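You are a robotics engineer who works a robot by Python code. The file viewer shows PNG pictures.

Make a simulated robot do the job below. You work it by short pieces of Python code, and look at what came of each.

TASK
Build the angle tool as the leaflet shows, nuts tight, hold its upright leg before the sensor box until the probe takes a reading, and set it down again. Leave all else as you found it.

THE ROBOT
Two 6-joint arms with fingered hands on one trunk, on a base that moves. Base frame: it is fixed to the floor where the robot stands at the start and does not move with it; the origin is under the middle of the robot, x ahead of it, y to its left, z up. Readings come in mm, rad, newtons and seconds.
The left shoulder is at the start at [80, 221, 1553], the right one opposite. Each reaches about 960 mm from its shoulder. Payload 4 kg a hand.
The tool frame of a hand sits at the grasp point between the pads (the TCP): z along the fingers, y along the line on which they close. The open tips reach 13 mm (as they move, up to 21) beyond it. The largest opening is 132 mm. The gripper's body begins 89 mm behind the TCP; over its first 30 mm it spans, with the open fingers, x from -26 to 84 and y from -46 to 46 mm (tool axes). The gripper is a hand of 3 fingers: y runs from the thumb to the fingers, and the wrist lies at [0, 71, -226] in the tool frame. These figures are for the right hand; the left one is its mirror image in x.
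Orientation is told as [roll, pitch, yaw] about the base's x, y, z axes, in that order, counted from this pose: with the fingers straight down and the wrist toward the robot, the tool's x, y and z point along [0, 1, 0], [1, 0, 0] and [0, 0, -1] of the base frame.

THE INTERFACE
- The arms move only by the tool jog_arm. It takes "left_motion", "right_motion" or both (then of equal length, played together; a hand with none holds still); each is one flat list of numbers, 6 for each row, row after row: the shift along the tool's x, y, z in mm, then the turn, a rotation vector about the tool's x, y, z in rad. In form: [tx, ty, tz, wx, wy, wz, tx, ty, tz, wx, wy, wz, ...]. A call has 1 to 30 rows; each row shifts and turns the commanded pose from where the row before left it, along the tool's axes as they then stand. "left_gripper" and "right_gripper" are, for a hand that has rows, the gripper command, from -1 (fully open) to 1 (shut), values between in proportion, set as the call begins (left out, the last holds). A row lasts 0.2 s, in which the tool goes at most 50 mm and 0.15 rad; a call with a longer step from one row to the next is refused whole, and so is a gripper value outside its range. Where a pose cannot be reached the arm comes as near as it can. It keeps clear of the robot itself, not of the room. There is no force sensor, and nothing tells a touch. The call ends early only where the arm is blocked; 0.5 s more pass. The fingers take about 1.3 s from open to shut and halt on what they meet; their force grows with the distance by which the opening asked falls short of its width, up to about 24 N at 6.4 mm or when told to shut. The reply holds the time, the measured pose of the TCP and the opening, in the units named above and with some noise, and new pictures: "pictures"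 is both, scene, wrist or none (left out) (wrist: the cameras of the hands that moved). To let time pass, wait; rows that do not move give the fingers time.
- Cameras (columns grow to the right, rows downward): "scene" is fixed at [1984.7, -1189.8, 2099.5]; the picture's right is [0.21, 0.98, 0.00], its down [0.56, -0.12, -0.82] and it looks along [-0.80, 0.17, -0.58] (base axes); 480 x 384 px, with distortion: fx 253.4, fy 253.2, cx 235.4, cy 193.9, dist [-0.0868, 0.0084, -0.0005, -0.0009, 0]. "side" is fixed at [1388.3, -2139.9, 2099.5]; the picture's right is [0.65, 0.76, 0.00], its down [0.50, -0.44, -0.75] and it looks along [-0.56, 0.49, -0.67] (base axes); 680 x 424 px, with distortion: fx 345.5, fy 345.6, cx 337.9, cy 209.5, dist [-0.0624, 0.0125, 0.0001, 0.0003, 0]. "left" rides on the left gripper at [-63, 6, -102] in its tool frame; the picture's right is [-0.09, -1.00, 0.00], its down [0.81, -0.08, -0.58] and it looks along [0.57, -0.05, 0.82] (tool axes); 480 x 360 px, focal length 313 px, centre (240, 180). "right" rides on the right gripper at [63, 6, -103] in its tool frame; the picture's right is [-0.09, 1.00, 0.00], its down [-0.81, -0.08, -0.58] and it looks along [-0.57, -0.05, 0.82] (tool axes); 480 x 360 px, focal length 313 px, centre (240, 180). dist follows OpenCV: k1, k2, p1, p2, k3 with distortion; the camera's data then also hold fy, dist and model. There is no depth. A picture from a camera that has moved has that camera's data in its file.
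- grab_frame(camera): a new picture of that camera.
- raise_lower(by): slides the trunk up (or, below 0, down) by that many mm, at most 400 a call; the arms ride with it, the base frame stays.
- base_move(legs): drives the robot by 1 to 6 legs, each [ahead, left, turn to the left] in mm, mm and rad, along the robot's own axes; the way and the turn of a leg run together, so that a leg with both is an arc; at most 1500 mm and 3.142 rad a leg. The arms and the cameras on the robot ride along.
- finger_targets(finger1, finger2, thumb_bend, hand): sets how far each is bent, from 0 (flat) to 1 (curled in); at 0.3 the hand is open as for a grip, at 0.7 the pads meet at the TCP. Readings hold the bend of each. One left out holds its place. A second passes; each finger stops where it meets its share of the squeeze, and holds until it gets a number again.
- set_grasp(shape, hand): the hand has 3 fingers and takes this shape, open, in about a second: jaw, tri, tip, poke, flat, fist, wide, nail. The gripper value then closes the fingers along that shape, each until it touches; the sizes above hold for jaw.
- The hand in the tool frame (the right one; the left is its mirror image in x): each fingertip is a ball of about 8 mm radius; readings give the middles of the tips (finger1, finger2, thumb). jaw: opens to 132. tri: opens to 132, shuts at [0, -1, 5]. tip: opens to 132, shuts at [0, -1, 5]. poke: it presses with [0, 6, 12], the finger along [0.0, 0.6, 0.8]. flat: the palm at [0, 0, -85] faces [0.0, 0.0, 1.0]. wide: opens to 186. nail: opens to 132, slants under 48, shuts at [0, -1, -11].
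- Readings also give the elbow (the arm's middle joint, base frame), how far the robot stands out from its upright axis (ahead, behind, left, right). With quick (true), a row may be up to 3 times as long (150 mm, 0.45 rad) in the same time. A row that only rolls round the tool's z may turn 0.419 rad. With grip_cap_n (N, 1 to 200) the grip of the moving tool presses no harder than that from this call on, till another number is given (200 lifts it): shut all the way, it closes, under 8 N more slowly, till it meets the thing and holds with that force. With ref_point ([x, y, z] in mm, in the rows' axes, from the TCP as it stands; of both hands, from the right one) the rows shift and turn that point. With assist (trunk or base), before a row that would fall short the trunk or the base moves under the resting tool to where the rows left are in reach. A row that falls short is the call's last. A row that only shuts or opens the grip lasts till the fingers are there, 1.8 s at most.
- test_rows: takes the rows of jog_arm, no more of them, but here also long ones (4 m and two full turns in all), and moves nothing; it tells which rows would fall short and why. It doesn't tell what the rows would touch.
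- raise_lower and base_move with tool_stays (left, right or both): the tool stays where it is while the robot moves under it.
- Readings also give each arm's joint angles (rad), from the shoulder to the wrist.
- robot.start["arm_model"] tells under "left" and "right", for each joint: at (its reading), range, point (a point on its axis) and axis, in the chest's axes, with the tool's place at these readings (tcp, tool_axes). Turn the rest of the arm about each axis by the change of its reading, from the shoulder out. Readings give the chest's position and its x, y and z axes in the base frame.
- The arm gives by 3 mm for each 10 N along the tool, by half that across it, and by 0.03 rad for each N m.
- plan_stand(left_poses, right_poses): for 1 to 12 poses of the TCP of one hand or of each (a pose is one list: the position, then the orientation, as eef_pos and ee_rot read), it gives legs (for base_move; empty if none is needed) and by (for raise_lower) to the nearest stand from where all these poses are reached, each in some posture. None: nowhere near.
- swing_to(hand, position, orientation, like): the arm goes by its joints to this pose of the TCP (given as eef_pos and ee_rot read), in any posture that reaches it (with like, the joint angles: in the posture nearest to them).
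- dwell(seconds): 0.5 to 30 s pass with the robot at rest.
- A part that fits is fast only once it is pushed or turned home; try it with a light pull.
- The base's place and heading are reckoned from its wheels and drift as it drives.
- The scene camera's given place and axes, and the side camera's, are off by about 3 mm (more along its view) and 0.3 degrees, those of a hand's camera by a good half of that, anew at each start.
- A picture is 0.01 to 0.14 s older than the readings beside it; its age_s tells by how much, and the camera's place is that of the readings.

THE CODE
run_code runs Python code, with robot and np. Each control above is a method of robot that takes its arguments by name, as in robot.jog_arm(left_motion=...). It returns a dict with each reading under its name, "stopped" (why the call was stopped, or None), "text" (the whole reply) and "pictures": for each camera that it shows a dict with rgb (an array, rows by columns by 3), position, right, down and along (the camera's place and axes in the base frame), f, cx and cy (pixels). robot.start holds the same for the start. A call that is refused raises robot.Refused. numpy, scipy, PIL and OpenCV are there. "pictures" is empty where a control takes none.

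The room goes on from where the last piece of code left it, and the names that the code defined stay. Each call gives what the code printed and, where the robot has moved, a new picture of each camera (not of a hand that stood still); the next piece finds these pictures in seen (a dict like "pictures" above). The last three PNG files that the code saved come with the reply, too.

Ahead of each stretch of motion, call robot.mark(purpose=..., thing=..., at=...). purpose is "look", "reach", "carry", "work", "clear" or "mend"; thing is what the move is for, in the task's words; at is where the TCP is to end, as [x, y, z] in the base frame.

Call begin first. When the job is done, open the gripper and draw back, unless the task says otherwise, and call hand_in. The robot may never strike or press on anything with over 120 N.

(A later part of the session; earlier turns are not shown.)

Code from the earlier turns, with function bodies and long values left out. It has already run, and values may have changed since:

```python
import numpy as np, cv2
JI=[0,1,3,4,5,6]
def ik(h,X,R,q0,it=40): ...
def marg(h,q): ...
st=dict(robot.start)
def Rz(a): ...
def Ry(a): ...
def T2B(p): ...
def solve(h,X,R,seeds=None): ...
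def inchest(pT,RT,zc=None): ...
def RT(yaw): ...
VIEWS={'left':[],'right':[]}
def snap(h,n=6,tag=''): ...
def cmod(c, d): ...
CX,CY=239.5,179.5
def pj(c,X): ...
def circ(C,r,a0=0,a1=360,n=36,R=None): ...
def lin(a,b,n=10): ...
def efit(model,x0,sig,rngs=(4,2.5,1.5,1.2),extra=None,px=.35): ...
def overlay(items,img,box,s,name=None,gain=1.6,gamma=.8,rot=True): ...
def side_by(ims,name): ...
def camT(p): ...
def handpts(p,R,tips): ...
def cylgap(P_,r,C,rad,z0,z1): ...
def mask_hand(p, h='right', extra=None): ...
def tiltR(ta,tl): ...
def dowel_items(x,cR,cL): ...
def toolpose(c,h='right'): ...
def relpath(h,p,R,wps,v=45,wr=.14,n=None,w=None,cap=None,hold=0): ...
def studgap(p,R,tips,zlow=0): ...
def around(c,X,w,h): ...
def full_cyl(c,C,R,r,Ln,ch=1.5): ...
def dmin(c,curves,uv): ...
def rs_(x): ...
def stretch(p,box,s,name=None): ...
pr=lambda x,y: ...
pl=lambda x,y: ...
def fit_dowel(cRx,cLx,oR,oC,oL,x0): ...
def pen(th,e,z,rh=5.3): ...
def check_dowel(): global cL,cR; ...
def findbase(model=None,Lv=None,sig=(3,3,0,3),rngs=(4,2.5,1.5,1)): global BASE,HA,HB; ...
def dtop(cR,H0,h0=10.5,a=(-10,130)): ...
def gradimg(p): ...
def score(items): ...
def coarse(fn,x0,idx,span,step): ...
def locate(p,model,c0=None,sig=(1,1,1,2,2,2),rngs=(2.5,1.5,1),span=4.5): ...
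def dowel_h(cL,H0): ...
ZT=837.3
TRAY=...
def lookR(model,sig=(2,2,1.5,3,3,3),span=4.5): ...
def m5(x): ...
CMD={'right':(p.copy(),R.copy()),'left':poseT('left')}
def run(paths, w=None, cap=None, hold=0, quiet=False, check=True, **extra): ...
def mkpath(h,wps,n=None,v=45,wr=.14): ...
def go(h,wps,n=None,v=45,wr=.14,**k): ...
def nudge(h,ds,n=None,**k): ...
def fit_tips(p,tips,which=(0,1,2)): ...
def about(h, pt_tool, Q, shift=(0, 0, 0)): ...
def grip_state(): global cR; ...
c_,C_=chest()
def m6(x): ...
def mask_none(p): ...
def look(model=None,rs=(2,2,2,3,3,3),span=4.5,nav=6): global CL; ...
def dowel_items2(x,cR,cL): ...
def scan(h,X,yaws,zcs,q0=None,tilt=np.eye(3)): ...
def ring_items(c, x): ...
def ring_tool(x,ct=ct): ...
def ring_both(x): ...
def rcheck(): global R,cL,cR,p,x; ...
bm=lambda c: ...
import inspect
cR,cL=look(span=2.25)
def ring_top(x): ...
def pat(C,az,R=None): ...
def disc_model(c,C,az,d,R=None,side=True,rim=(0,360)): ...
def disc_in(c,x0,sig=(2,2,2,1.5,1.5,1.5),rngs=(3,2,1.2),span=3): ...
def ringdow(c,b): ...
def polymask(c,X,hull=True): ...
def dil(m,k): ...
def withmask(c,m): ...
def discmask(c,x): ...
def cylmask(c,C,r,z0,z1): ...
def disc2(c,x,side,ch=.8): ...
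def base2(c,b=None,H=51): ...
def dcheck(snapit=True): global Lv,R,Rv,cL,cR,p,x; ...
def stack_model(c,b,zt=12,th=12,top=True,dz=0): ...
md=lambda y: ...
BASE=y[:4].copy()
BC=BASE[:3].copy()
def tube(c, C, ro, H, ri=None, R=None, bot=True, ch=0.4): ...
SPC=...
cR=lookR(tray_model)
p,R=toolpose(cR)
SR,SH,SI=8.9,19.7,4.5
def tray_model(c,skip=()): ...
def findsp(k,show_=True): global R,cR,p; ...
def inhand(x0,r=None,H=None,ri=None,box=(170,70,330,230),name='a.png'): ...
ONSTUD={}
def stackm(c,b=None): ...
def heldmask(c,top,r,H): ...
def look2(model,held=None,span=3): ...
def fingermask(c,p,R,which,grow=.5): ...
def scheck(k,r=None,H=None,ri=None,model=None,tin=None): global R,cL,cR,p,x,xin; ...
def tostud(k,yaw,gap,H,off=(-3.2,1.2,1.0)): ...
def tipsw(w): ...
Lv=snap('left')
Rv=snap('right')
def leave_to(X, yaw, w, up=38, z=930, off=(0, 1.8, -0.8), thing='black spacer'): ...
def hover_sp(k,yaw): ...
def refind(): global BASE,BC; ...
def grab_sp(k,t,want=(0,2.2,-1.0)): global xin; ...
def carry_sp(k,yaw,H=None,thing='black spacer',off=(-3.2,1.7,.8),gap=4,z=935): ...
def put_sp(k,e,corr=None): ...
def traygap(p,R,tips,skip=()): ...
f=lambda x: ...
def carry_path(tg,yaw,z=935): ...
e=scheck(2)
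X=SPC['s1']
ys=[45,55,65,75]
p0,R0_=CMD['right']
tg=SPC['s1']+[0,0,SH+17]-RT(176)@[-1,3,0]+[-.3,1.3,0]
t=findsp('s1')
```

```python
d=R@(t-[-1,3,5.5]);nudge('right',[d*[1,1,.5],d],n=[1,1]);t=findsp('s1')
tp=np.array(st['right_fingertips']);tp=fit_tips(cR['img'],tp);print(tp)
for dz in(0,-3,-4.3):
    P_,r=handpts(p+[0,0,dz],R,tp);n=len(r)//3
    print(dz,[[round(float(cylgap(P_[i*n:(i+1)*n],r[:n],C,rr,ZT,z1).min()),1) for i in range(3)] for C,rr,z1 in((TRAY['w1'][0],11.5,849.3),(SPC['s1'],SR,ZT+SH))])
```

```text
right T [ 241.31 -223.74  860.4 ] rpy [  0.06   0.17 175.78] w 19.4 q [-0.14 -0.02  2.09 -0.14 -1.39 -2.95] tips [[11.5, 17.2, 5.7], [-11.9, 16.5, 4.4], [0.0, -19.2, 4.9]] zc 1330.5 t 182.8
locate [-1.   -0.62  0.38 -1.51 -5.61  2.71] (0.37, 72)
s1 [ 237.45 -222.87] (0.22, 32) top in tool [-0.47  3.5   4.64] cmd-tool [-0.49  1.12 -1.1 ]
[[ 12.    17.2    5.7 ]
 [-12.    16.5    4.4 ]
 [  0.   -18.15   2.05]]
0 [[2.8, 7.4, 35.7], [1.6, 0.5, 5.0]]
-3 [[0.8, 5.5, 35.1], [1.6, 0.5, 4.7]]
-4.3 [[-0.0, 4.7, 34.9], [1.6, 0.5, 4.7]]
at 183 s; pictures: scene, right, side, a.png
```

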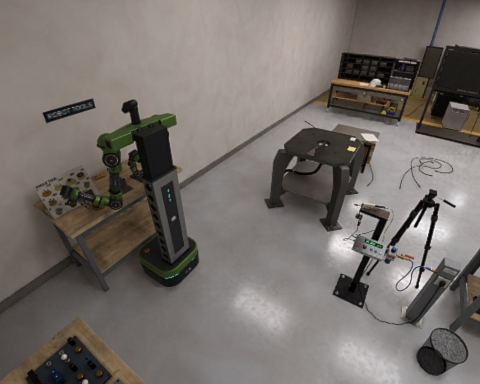

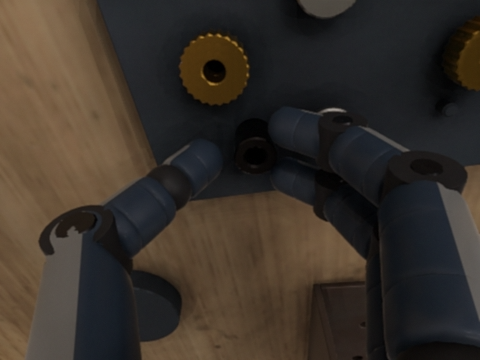

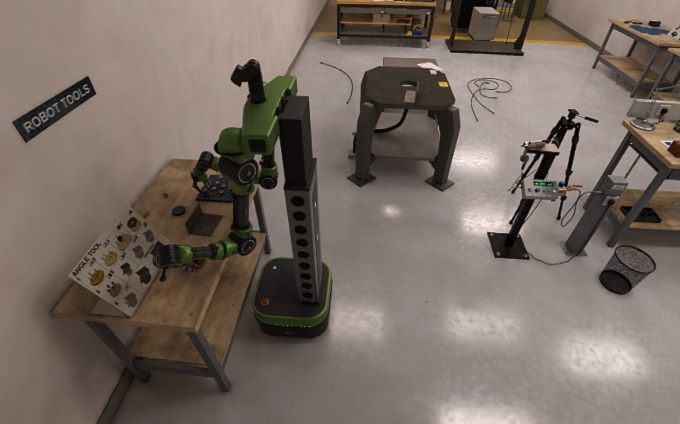

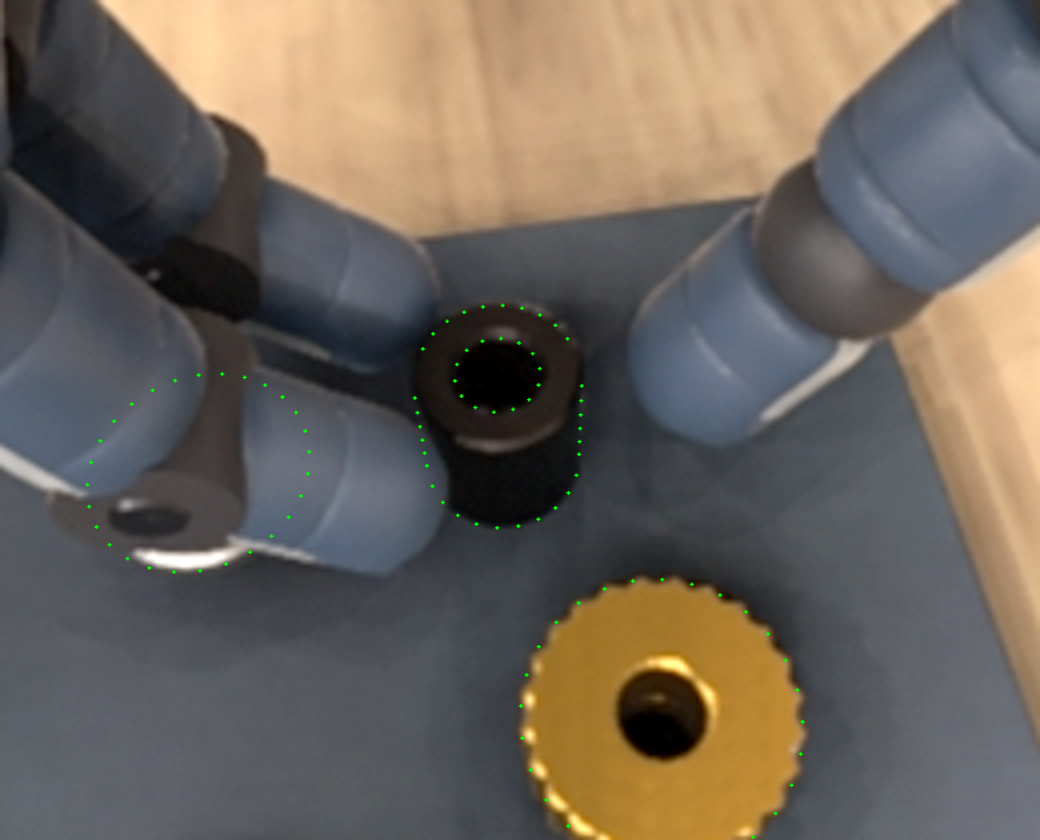

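```python
nudge('right',[R@[0,-.3,3.6]],n=[1],quiet=True);t=findsp('s1',False)
nudge('right',[[0,0,0]],n=[1],w=0,cap=8,hold=2)
Xs=SPC.pop('s1');xin=inhand([0,2.5,t[2]],name='b.png')
assert 6<st['right_grip_width']<13 and np.abs(xin[3:]).max()<5
carry_sp(1,156,off=(-2.8,1.5,2.5),z=930,gap=4.5);e=scheck(1)
```

```text
locate [-1.03 -0.64  1.02 -1.96 -7.42  0.55] (0.32, 70)
s1 [ 237.48 -222.95] (0.16, 26) top in tool [-0.33  3.43  1.77] cmd-tool [-0.16  1.02 -1.83]
right T [ 241.86 -222.88  856.7 ] rpy [  0.06   0.17 175.78] w 9.6 q [-0.14 -0.02  2.09 -0.14 -1.38 -2.95] tips [[12.0, 12.9, 4.6], [-12.1, 11.9, 4.5], [-0.6, -12.6, 3.5]] zc 1330.5 t 184.8
top in tool [0.11 2.37 1.15] tilt [-1.25  0.86] (0.1, 29)
right T [153.03 278.52 914.8 ] rpy [  0.17   0.52 155.79] w 9.6 q [-1.14  0.79  1.04 -0.72 -1.76 -1.75] tips [[11.5, 12.3, 4.7], [-12.1, 11.9, 4.5], [-0.1, -11.6, 4.0]] zc 1330.0 t 188.7
locate [ 0.59 -2.12 -0.47  0.99  0.3   8.94] (0.26, 101)
locate [ 0.18  1.03 -0.06 -0.66 -0.24 -1.3 ] (0.25, 160)
bottom - stud top [ 1.28 -1.06  4.8 ] tilt [-1.8   0.17] sd [0.11 0.11 0.09 0.53 0.51] (0.24, 50) top in tool [-0.21  2.18  1.34] cmd-tool [-3.14  2.74  2.01] gaps [40.5, 15.6, 30.8, 55.7]
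at 189 s; pictures: scene, right, side, b.png, a.png
```

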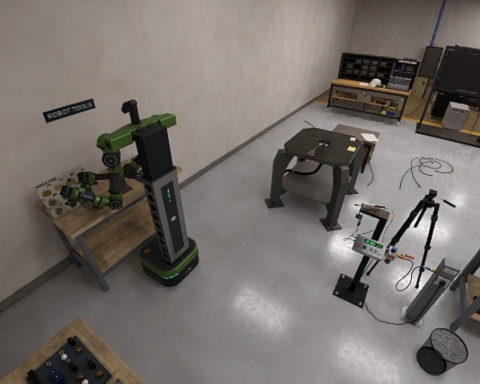

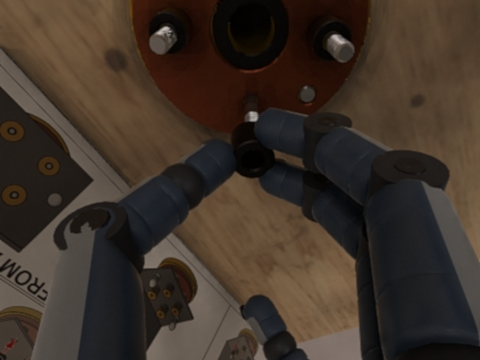

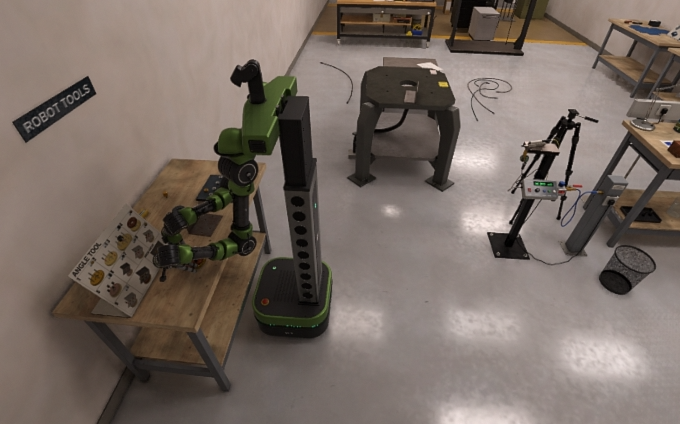

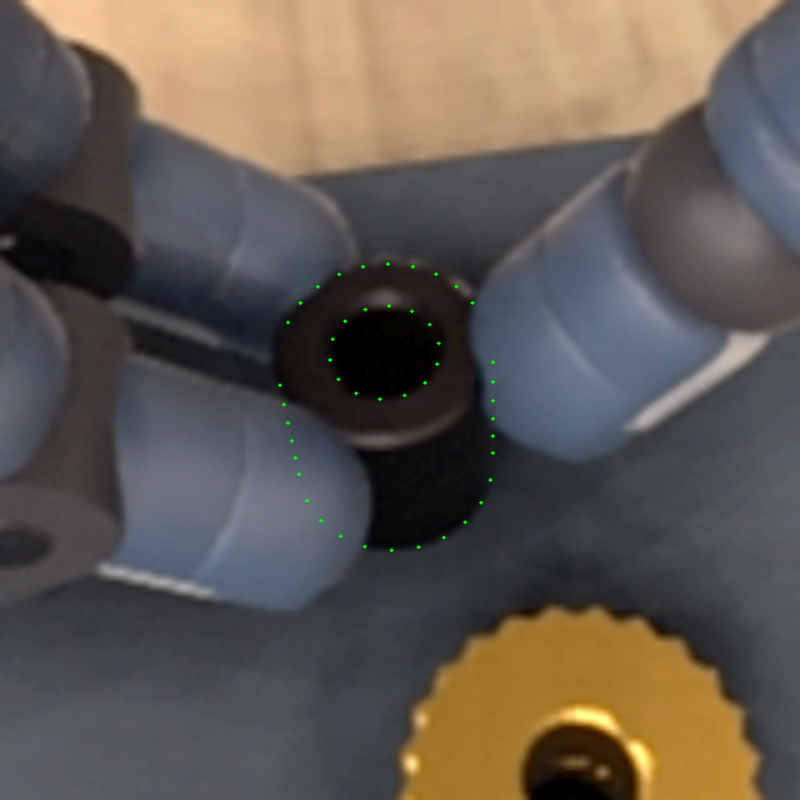

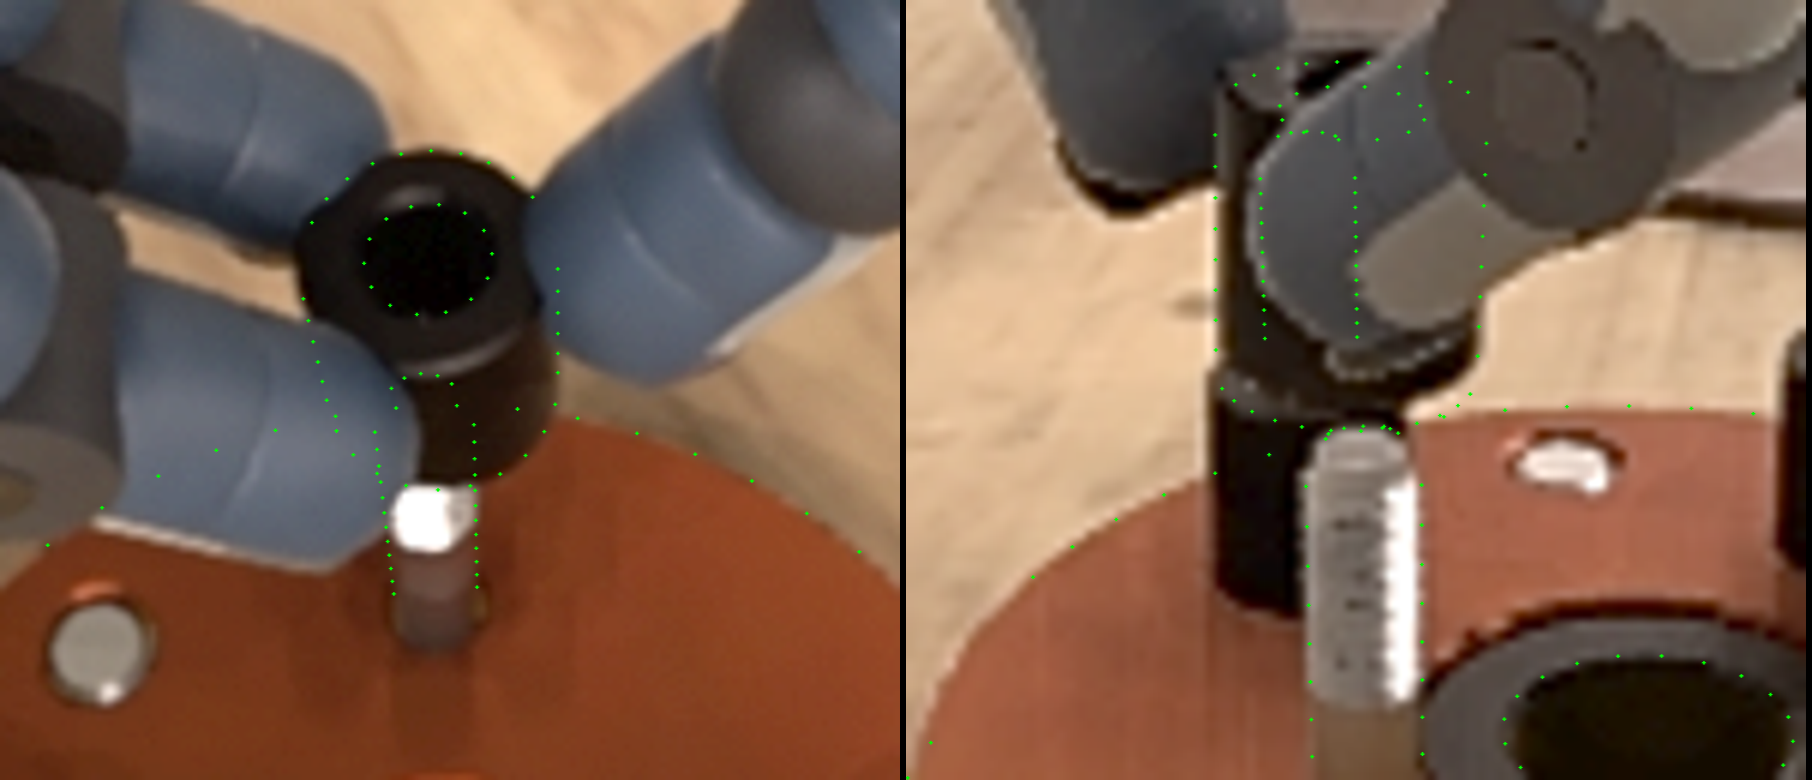

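```python
put_sp(1,e,[-1.1,.9])
```

```text
locate [ 0.94 -2.1  -0.83  0.95  0.58  8.35] (0.17, 101)
locate [ 0.4   0.94  0.08 -0.52 -0.92 -0.86] (0.24, 145)
bottom - stud top [ 0.38  0.53 -2.14] tilt [-3.11 -1.2 ] sd [0.15 0.11 0.07 0.61 0.44] (0.19, 57) top in tool [0.66 2.13 0.18] cmd-tool [-3.21  1.7   1.83] gaps [37.9, 9.0, 25.2, 54.9]
Traceback (most recent call last):
  File "code116", line 1, in <module>
    put_sp(1,e,[-1.1,.9])
    ~~~~~~^^^^^^^^^^^^^^^
  File "code107", line 4, in put_sp
    if e[2]>-2 or abs(xin[2]-t0[2])>1 or np.hypot(*e[:2])>1.2: raise Exception('not on')
                                                               ^^^^^^^^^^^^^^^^^^^^^^^^^
Exception: not on
at 190 s; pictures: scene, right, side, a.png
```

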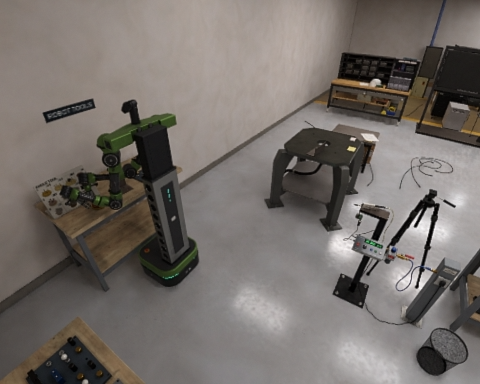

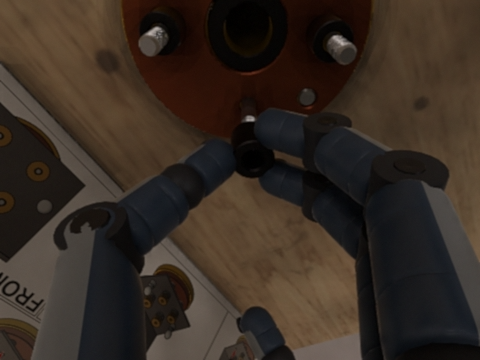

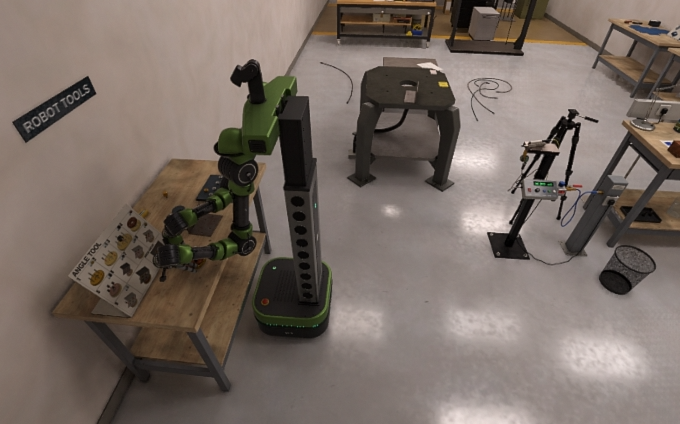

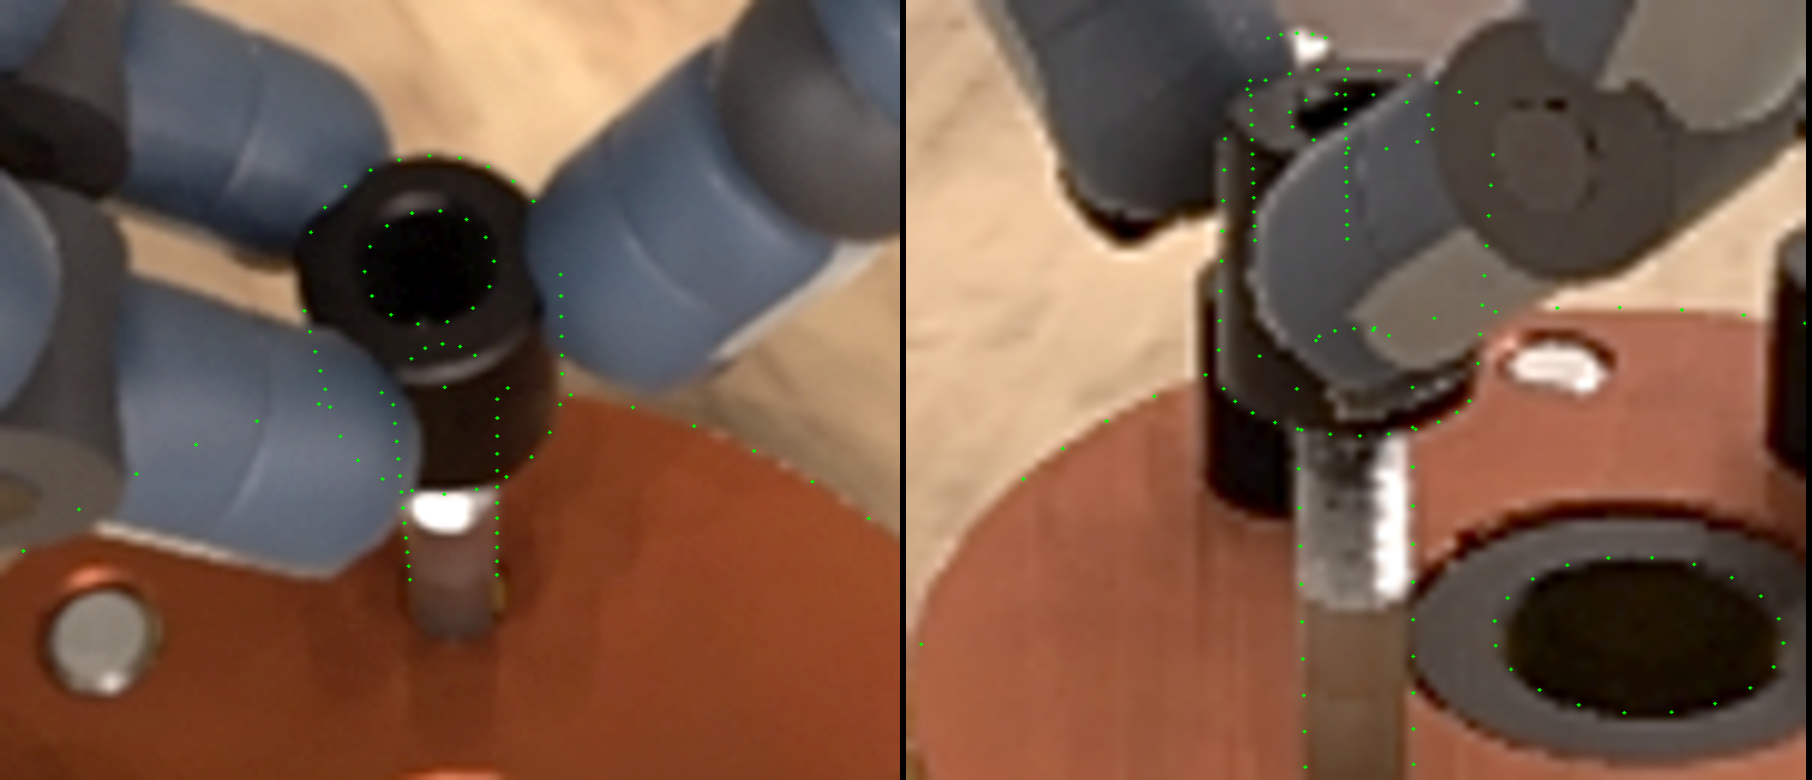

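```python
t0=xin.copy();nudge('right',[[-.1,-.4,-5]],n=[2],quiet=True);e=scheck(1)
assert e[2]<-5.5 and abs(xin[2]-t0[2])<1.2
dz=-(41.8+e[2]-1.0);c_=-.5*(e[:2]+np.radians(xin[3:])*13)
nudge('right',[[c_[0],c_[1]-.2,-10],[c_[0],c_[1]-.5,dz]],n=[1,3],quiet=True)
robot.mark(purpose='clear',thing='black spacer',at=list(T2B(p+[0,0,15])))
nudge('right',[[0,0,0]],n=[1],w=24,cap=200);ONSTUD[1]=32
Lv=snap('left');Rv=snap('right')
side_by([overlay([],Rv,(130,0,370,220),4,gain=2),overlay([],Lv,around(cL,BC+[0,0,25],80,70),6,gain=1.5,gamma=.7)],'b.png')
```

```text
locate [ 0.19 -1.33 -1.24  3.    0.59  8.42] (0.22, 95)
locate [ 0.11  0.99  0.2  -0.23 -0.2  -0.39] (0.22, 143)
bottom - stud top [ 1.92  0.23 -9.41] tilt [-4.99  0.39] sd [0.2  0.19 0.1  0.77 0.8 ] (0.32, 45) top in tool [-0.42  1.79  2.  ] cmd-tool [-3.45  1.89  2.32] gaps [35.7, 5.5, 21.8, 53.5]
Traceback (most recent call last):
  File "code117", line 2, in <module>
    assert e[2]<-5.5 and abs(xin[2]-t0[2])<1.2
           ^^^^^^^^^^^^^^^^^^^^^^^^^^^^^^^^^^^
AssertionError
at 191 s; pictures: scene, right, side, a.png
```

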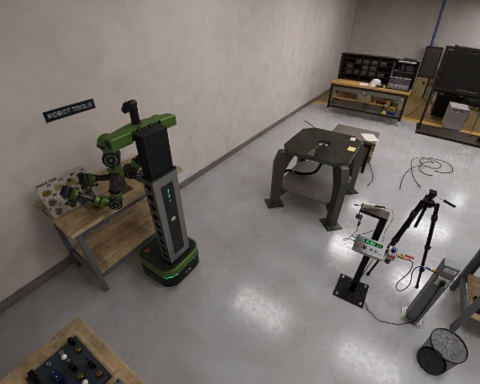

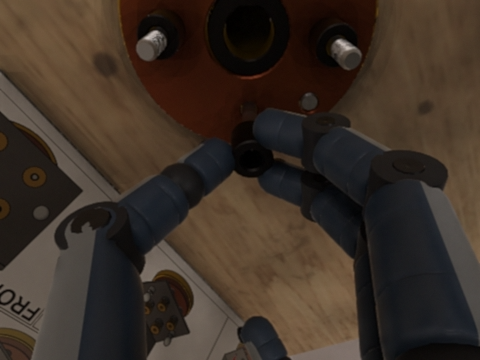

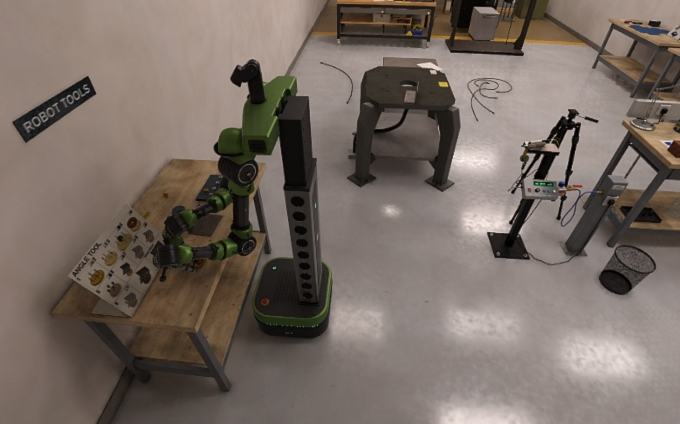

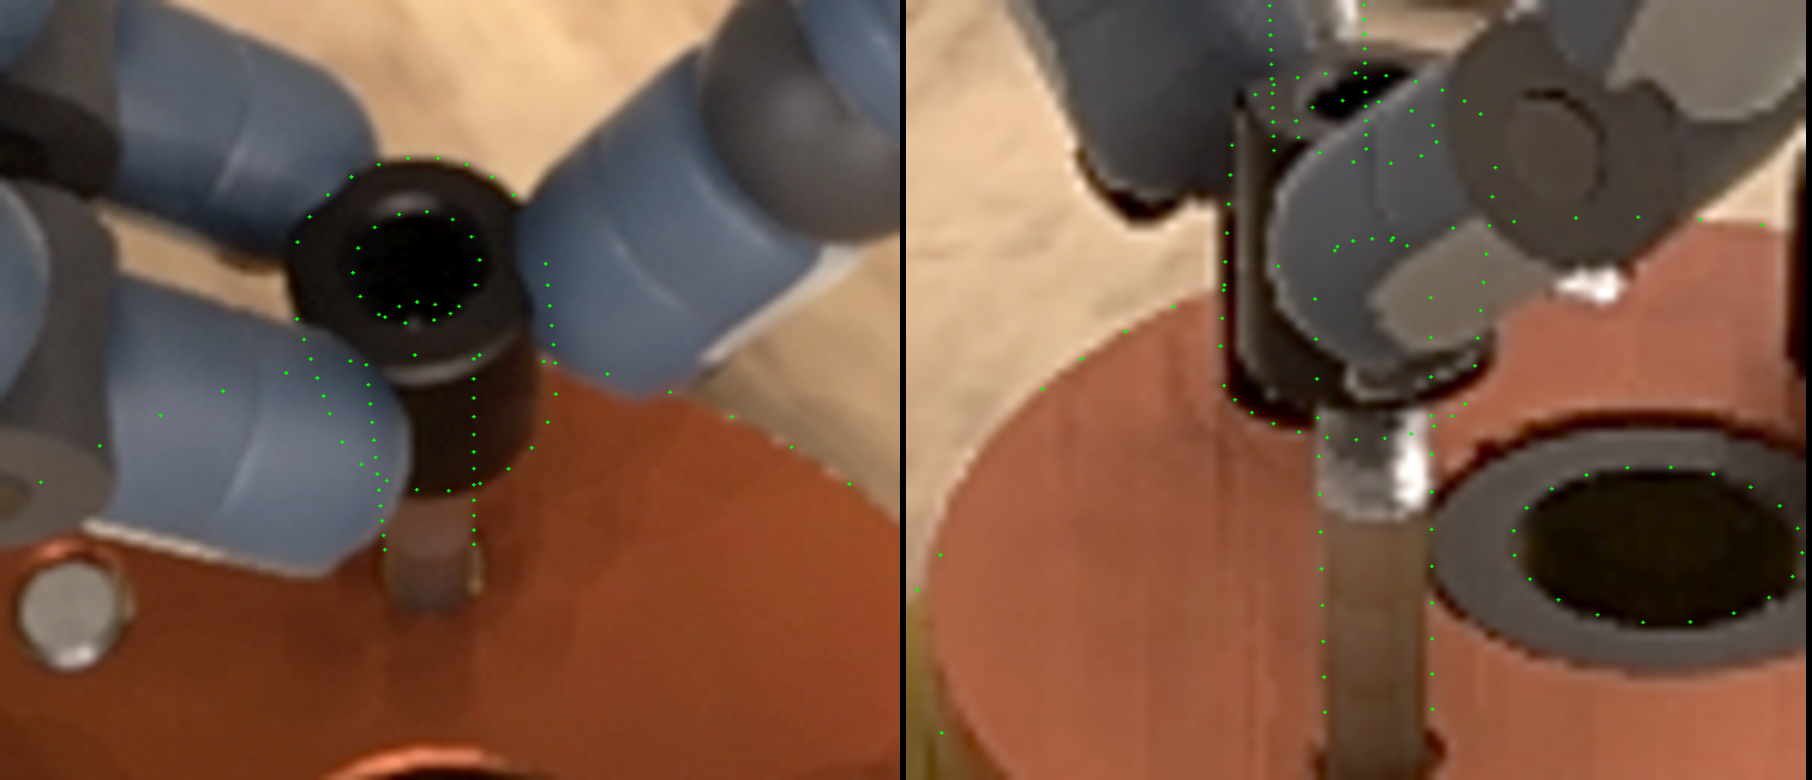

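```python
nudge('right',[[0,-.2,-10],[0,-.5,-33]],n=[1,3],quiet=True)
robot.mark(purpose='clear',thing='black spacer',at=list(T2B(p+[0,0,15])))
nudge('right',[[0,0,0]],n=[1],w=24,cap=200);ONSTUD[1]=32
Lv=snap('left');Rv=snap('right')
side_by([overlay([],Rv,(130,0,370,220),4,gain=2),overlay([],Lv,around(cL,BC+[0,0,25],80,70),6,gain=1.5,gamma=.7)],'b.png')
for h in VIEWS:
    for i,p_ in enumerate(VIEWS[h]):
        c=p_.get('cam') or camT(p_);X=np.array([[214,0,897],[214,-85,826],[100,-80,826]]);uv=pj(c,X)
        if ((uv>0)&(uv<[480,360])).all() and (h=='right' or i in(0,1,25)): print(h,i,c['o'],uv.round().ravel())
```

```text
right T [152.37 279.43 867.5 ] rpy [  0.06   0.52 155.79] w 23.0 q [-1.15  0.77  0.93 -0.71 -1.67 -1.66] tips [[11.4, 20.0, 5.2], [-11.8, 20.2, 5.1], [0.4, -20.8, 3.9]] zc 1330.0 t 192.9
left 0 [ 115.72  468.8  1127.99] [281. 193. 272. 179. 216. 174.]
left 1 [116.69 468.45 987.64] [283. 279. 273. 247. 210. 243.]
left 25 [117.49 469.   987.2 ] [282. 279. 272. 247. 209. 243.]
right 0 [  64.93 -285.46 1159.05] [275. 266. 237. 189. 315. 148.]
at 193 s; pictures: scene, right, side, b.png
```

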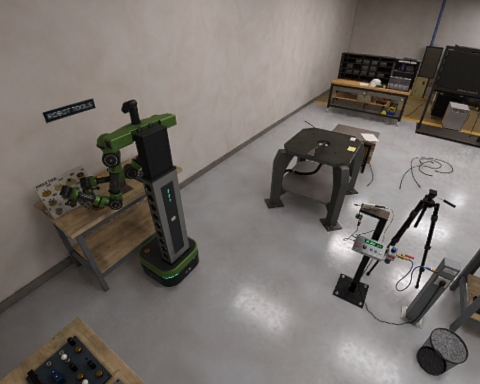

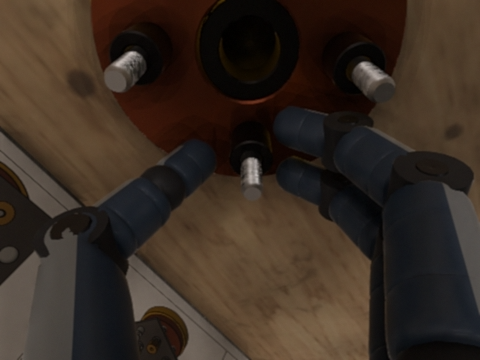

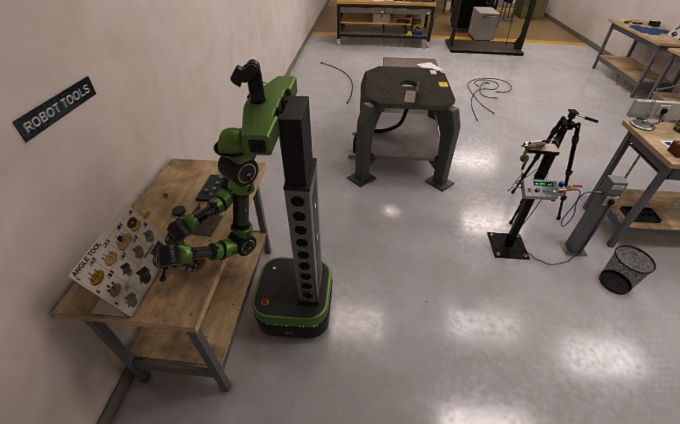

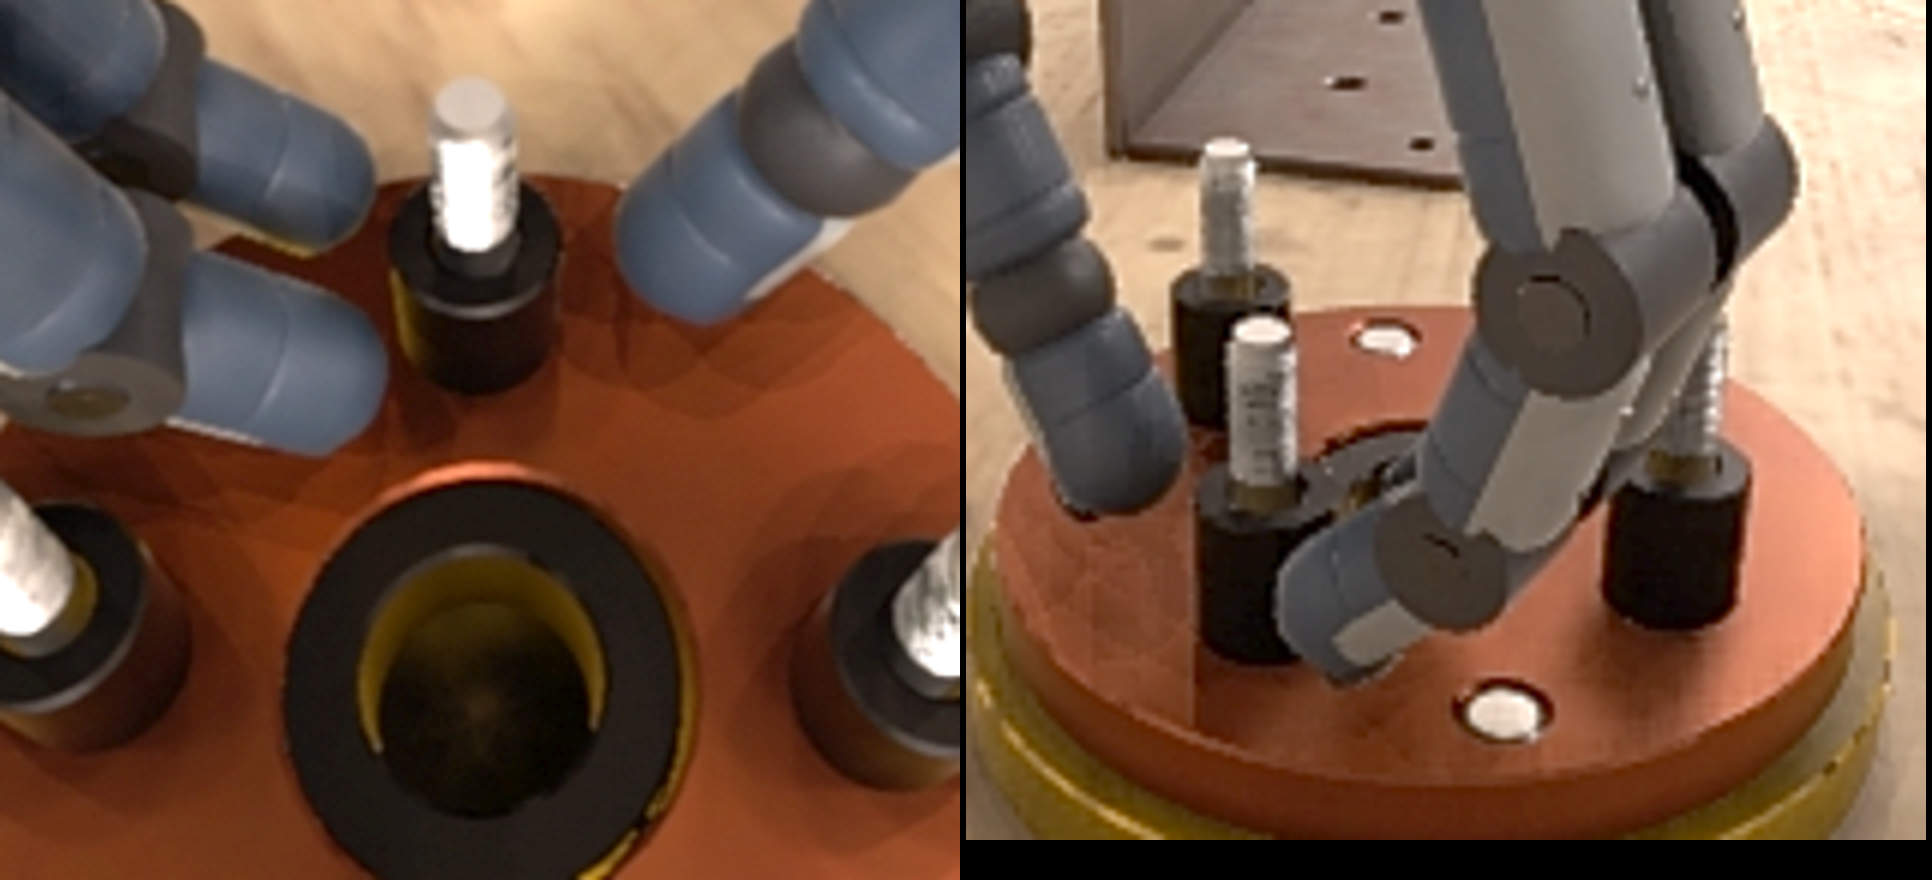

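```python
def aframe(C,az,ta=0,tl=0): return np.array(C,float),tiltR(ta,tl)@Rz(np.radians(az))   # local x: toward the leg, y: along it, z up; origin: pattern centre on the plate's top
def aboxes(g):
    Lh,Vf,Vi,t,Hh=g[:5];return [([-Vf,-Lh,-t],[Vi+t,Lh,0]),([Vi,-Lh,0],[Vi+t,Lh,Hh])]
def hidden(o,X,boxes,eps=.4):
    h=np.zeros(len(X),bool)
    for lo,hi in boxes:
        lo=np.array(lo)+eps;hi=np.array(hi)-eps;d=o-X;d=np.where(np.abs(d)<1e-9,1e-9,d);t0=(lo-X)/d;t1=(hi-X)/d
        h|=(np.minimum(t0,t1).max(1)<np.maximum(t0,t1).min(1))&(np.maximum(t0,t1).min(1)>0)
    return h
def aedges(g):
    Lh,Vf,Vi,t,Hh,bu,bv=g;E={}
    prof=[(-Vf,0),(-Vf,-t),(Vi+t,-t),(Vi+t,Hh),(Vi,Hh),(Vi,0)]
    for i,(v,z) in enumerate(prof):
        E['L%d'%i]=lin([v,-Lh+4,z],[v,Lh-4,z],24);v2,z2=prof[(i+1)%6]
        if abs(v2-v)+abs(z2-z)>10:
            for s in(1,-1): E['P%d%+d'%(i,s)]=lin([v,s*Lh,z],[v2,s*Lh,z2],18)[1:-1]
    for i,(sx,sy) in enumerate(((1,-1),(1,1),(-1,1),(-1,-1))): E['S%d'%i]=circ([sx*26,sy*28,-.2],4.5,n=12)
    for s in(1,-1): E['B%+d'%s]=circ([bv,s*bu,-.2],3.2,n=10)
    return E
def avis(c,F,g):
    C,Rr=F;o=Rr.T@(c['o']-C);out={}
    for k,X in aedges(g).items():
        v=~hidden(o,X,aboxes(g))
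        if v.sum()>=4:
            idx=np.flatnonzero(v);runs=np.split(idx,np.flatnonzero(np.diff(idx)>1)+1);idx=max(runs,key=len)
            if len(idx)>=4: out[k]=idx
    return out
def amodel(c,F,g,vis):
    E=aedges(g);return [(c,F[0]+E[k][i]@F[1].T) for k,i in vis.items()]
ks=[('right',0),('right',1),('left',0),('left',25)]
idx=[i for i,p_ in enumerate(VIEWS['right']) if abs(p_['t']-181.9)<.2];ks.append(('right',idx[0]))
cs=[];
for h,i in ks:
    P=VIEWS[h][i];c=P.get('cam') or camT(P);m=None
    if h=='right':
        pp,RR=toolpose(c);P_,r=handpts(pp,RR,P['tips']);m=np.zeros((360,480),np.uint8);Y=(P_-c['o'])@c['M']
        for (u,v),z,rr in zip(pj(c,P_),Y[:,2],r): cv2.circle(m,(int(u),int(v)),int(c['f']*(rr+1.5)/z*np.linalg.norm([1,(u-CX)/c['f'],(v-CY)/c['f']])+2),1,-1)
        m=m>0
    cs.append(withmask(dict(c,img=P),m))
g0=[80,48,64,4,71,64,0];a0=[147.5,-.6,825.6,-4.75]
vis=[avis(c,aframe(a0[:3],a0[3]),g0) for c in cs]
def md(y): return sum([amodel(cmod(c,np.r_[y[11+3*k:14+3*k],0,0,0]),aframe(y[:3],y[3]),y[4:11],vis[k]) for k,c in enumerate(cs)],[])
y,sd,q=efit(md,np.r_[a0,g0,np.zeros(15)],[2,2,.7,1,4,4,4,1,3,1,1]+[1]*15,(4,3,2,1.2,1));print(y,sd[:11],q)
it=md(y)
side_by([overlay(it,cs[0]['img'],(200,130,380,310),5),overlay(it,cs[1]['img'],(220,210,400,360),5)],'a.png')
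side_by([overlay(it,cs[2]['img'],(190,140,310,260),6),overlay(it,cs[3]['img'],(190,200,310,320),6),overlay(it,cs[4]['img'],(290,240,400,360),4)],'b.png')
```

```text
[148.26   0.07 825.54  -4.63  79.78  54.41  66.08   4.72  69.7   64.27   0.06   0.52   0.28   0.13   0.39  -0.49  -1.57  -0.39   0.41   0.4   -1.03  -0.51
   1.21   0.33   0.15  -0.05] [0.45 0.5  0.42 0.03 0.12 0.15 0.12 0.06 0.13 0.19 0.17] (0.17, 878)
at 193 s; pictures: a.png, b.png
```

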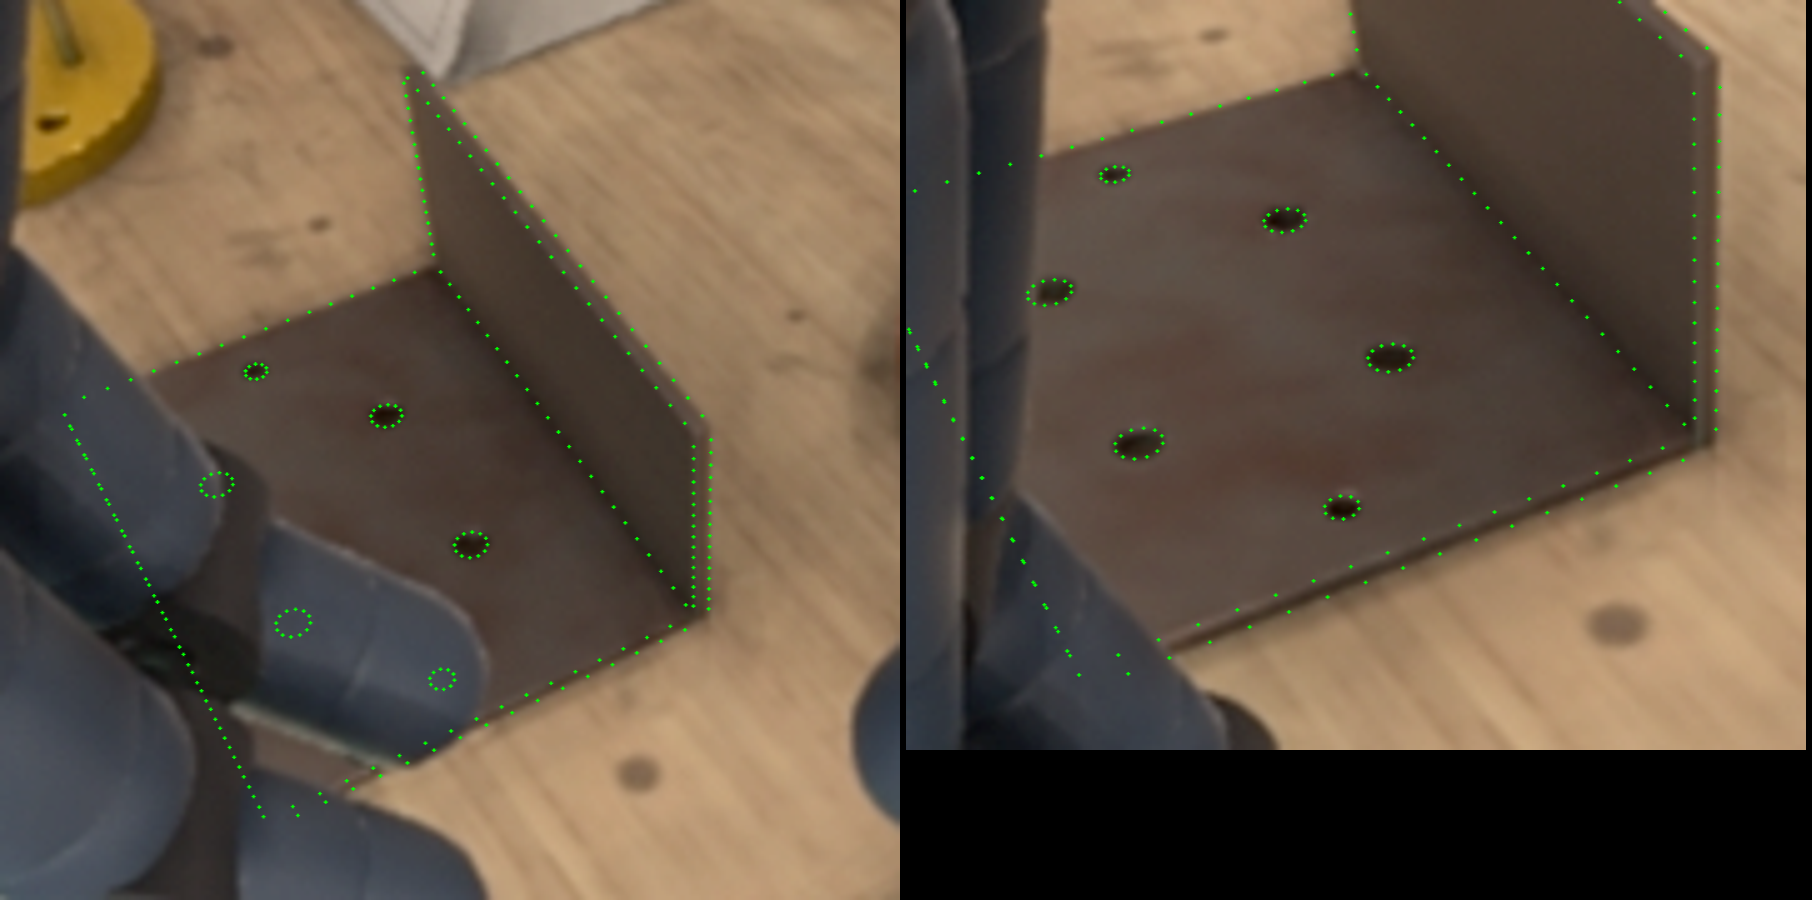

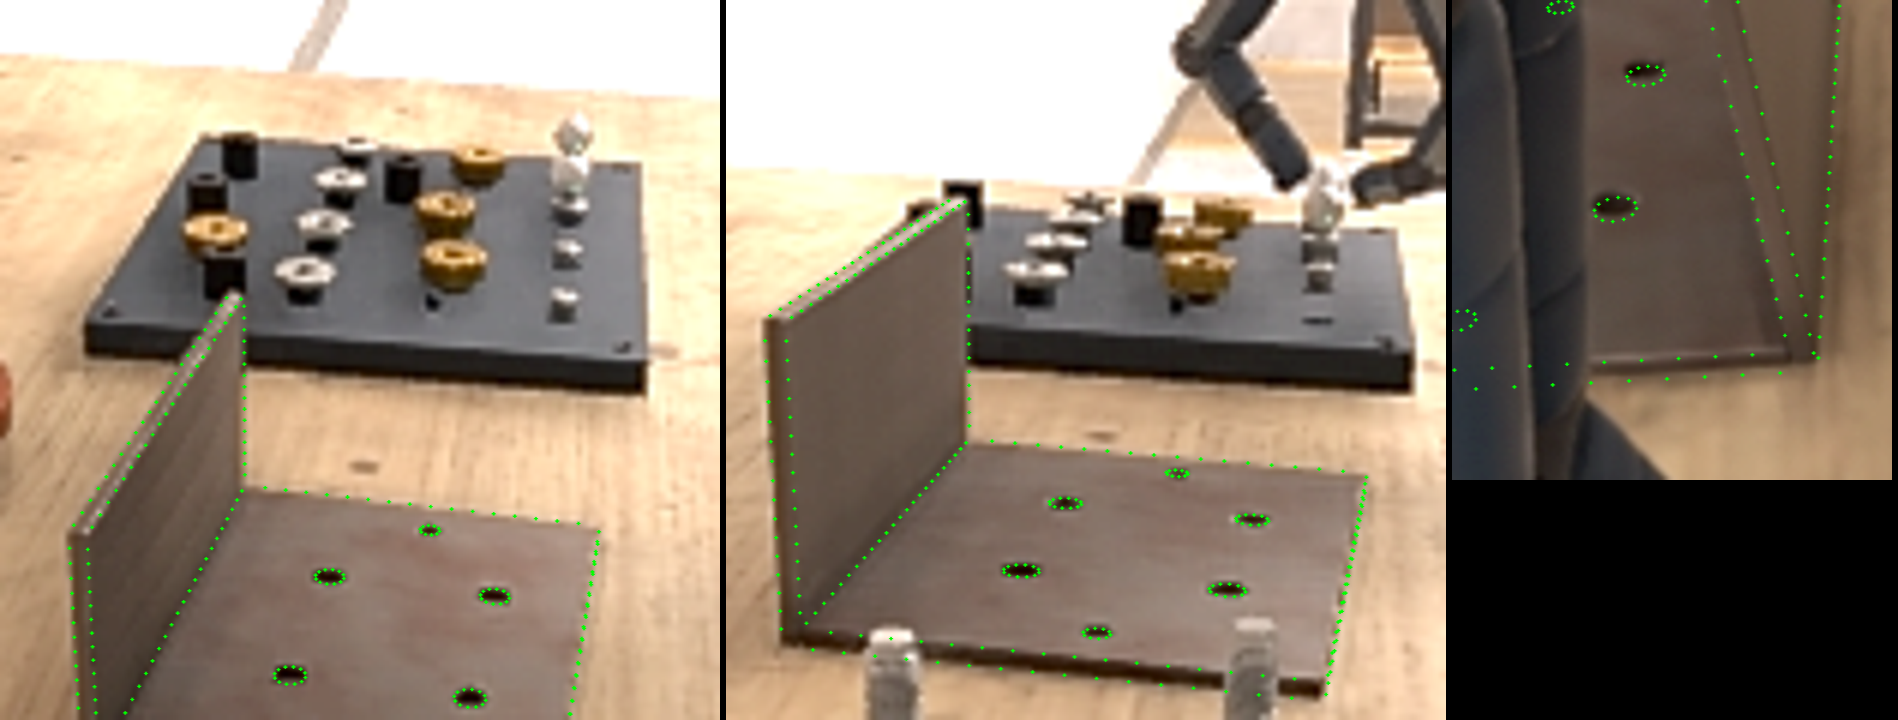

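```python
ANG=y[:4].copy();AG=np.array([80,54.6,66.1,4.6,69.8,64.2,0])
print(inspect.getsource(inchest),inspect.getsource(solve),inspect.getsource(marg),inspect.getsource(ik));print(st['trunk travel left (down, up)'],st['chest position'],[j for j in robot.start['arm_model']['right']] if isinstance(robot.start['arm_model']['right'],dict) else '')
def g1pose(F,th,zt=21):   # TCP pose for the pinch on the leg
    C,Rr=F;Rl=Ry(np.radians(th))@RT(180);m=np.array([0,-.4,4.4])
    return C+Rr@(np.array([AG[2]+AG[3]/2,0,zt-4.3])-Rl@m),Rr@Rl
F0=aframe(ANG[:3],ANG[3]);azb=BASE[3]+90
for nm,F in(('pick',F0),('pick up',aframe(ANG[:3]+[0,0,80],ANG[3])),('mid',aframe([140,120,905],5)),('over',aframe(BC+[0,0,68],azb)),('down',aframe(BC+[0,0,36],azb))):
    pp,RR=g1pose(F,30.5);o=[]
    for zc in(1330,1370,1410,1450):
        q=solve('right',*inchest(pp,RR,zc),seeds=[(-.5,-2.2)]);o.append(None if q is None else (round(marg('right',q),2),q[JI].round(1).tolist()))
    print(nm,pp,o)
```

```text
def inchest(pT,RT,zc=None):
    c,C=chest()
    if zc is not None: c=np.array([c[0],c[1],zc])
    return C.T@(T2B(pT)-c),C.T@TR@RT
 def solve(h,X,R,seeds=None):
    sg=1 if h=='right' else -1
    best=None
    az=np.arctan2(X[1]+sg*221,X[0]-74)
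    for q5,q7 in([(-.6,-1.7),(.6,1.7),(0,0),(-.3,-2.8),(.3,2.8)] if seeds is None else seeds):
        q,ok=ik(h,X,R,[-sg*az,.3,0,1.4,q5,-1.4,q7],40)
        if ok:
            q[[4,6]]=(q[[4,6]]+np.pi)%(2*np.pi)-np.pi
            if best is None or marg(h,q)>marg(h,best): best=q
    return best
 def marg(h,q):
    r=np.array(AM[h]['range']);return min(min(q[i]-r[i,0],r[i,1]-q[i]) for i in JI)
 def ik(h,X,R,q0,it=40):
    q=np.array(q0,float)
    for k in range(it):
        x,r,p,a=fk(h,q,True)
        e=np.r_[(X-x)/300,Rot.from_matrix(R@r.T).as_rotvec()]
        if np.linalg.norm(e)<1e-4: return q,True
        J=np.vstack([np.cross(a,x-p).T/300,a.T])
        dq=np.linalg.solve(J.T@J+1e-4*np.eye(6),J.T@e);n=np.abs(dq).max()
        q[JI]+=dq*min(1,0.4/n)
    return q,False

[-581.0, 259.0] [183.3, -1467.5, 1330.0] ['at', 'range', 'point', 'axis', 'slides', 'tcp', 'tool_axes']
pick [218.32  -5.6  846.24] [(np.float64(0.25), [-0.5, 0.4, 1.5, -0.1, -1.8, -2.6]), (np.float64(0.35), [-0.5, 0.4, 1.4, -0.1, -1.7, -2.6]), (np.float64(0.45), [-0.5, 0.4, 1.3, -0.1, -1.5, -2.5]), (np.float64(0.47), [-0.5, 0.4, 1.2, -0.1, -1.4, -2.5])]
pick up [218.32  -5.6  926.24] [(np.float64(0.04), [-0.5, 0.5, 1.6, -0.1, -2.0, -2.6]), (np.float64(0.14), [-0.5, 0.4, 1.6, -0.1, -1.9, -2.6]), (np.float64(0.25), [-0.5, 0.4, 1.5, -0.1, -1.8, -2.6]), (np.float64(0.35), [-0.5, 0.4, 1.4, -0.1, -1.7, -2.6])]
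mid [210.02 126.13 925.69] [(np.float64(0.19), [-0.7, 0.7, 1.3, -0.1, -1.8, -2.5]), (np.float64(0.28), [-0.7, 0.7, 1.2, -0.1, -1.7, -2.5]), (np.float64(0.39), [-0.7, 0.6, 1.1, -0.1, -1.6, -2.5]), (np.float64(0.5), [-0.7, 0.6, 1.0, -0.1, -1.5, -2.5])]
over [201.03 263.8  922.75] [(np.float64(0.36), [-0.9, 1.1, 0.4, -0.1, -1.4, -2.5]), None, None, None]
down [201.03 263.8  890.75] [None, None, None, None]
at 193 s; pictures: none, as the robot has not moved
```

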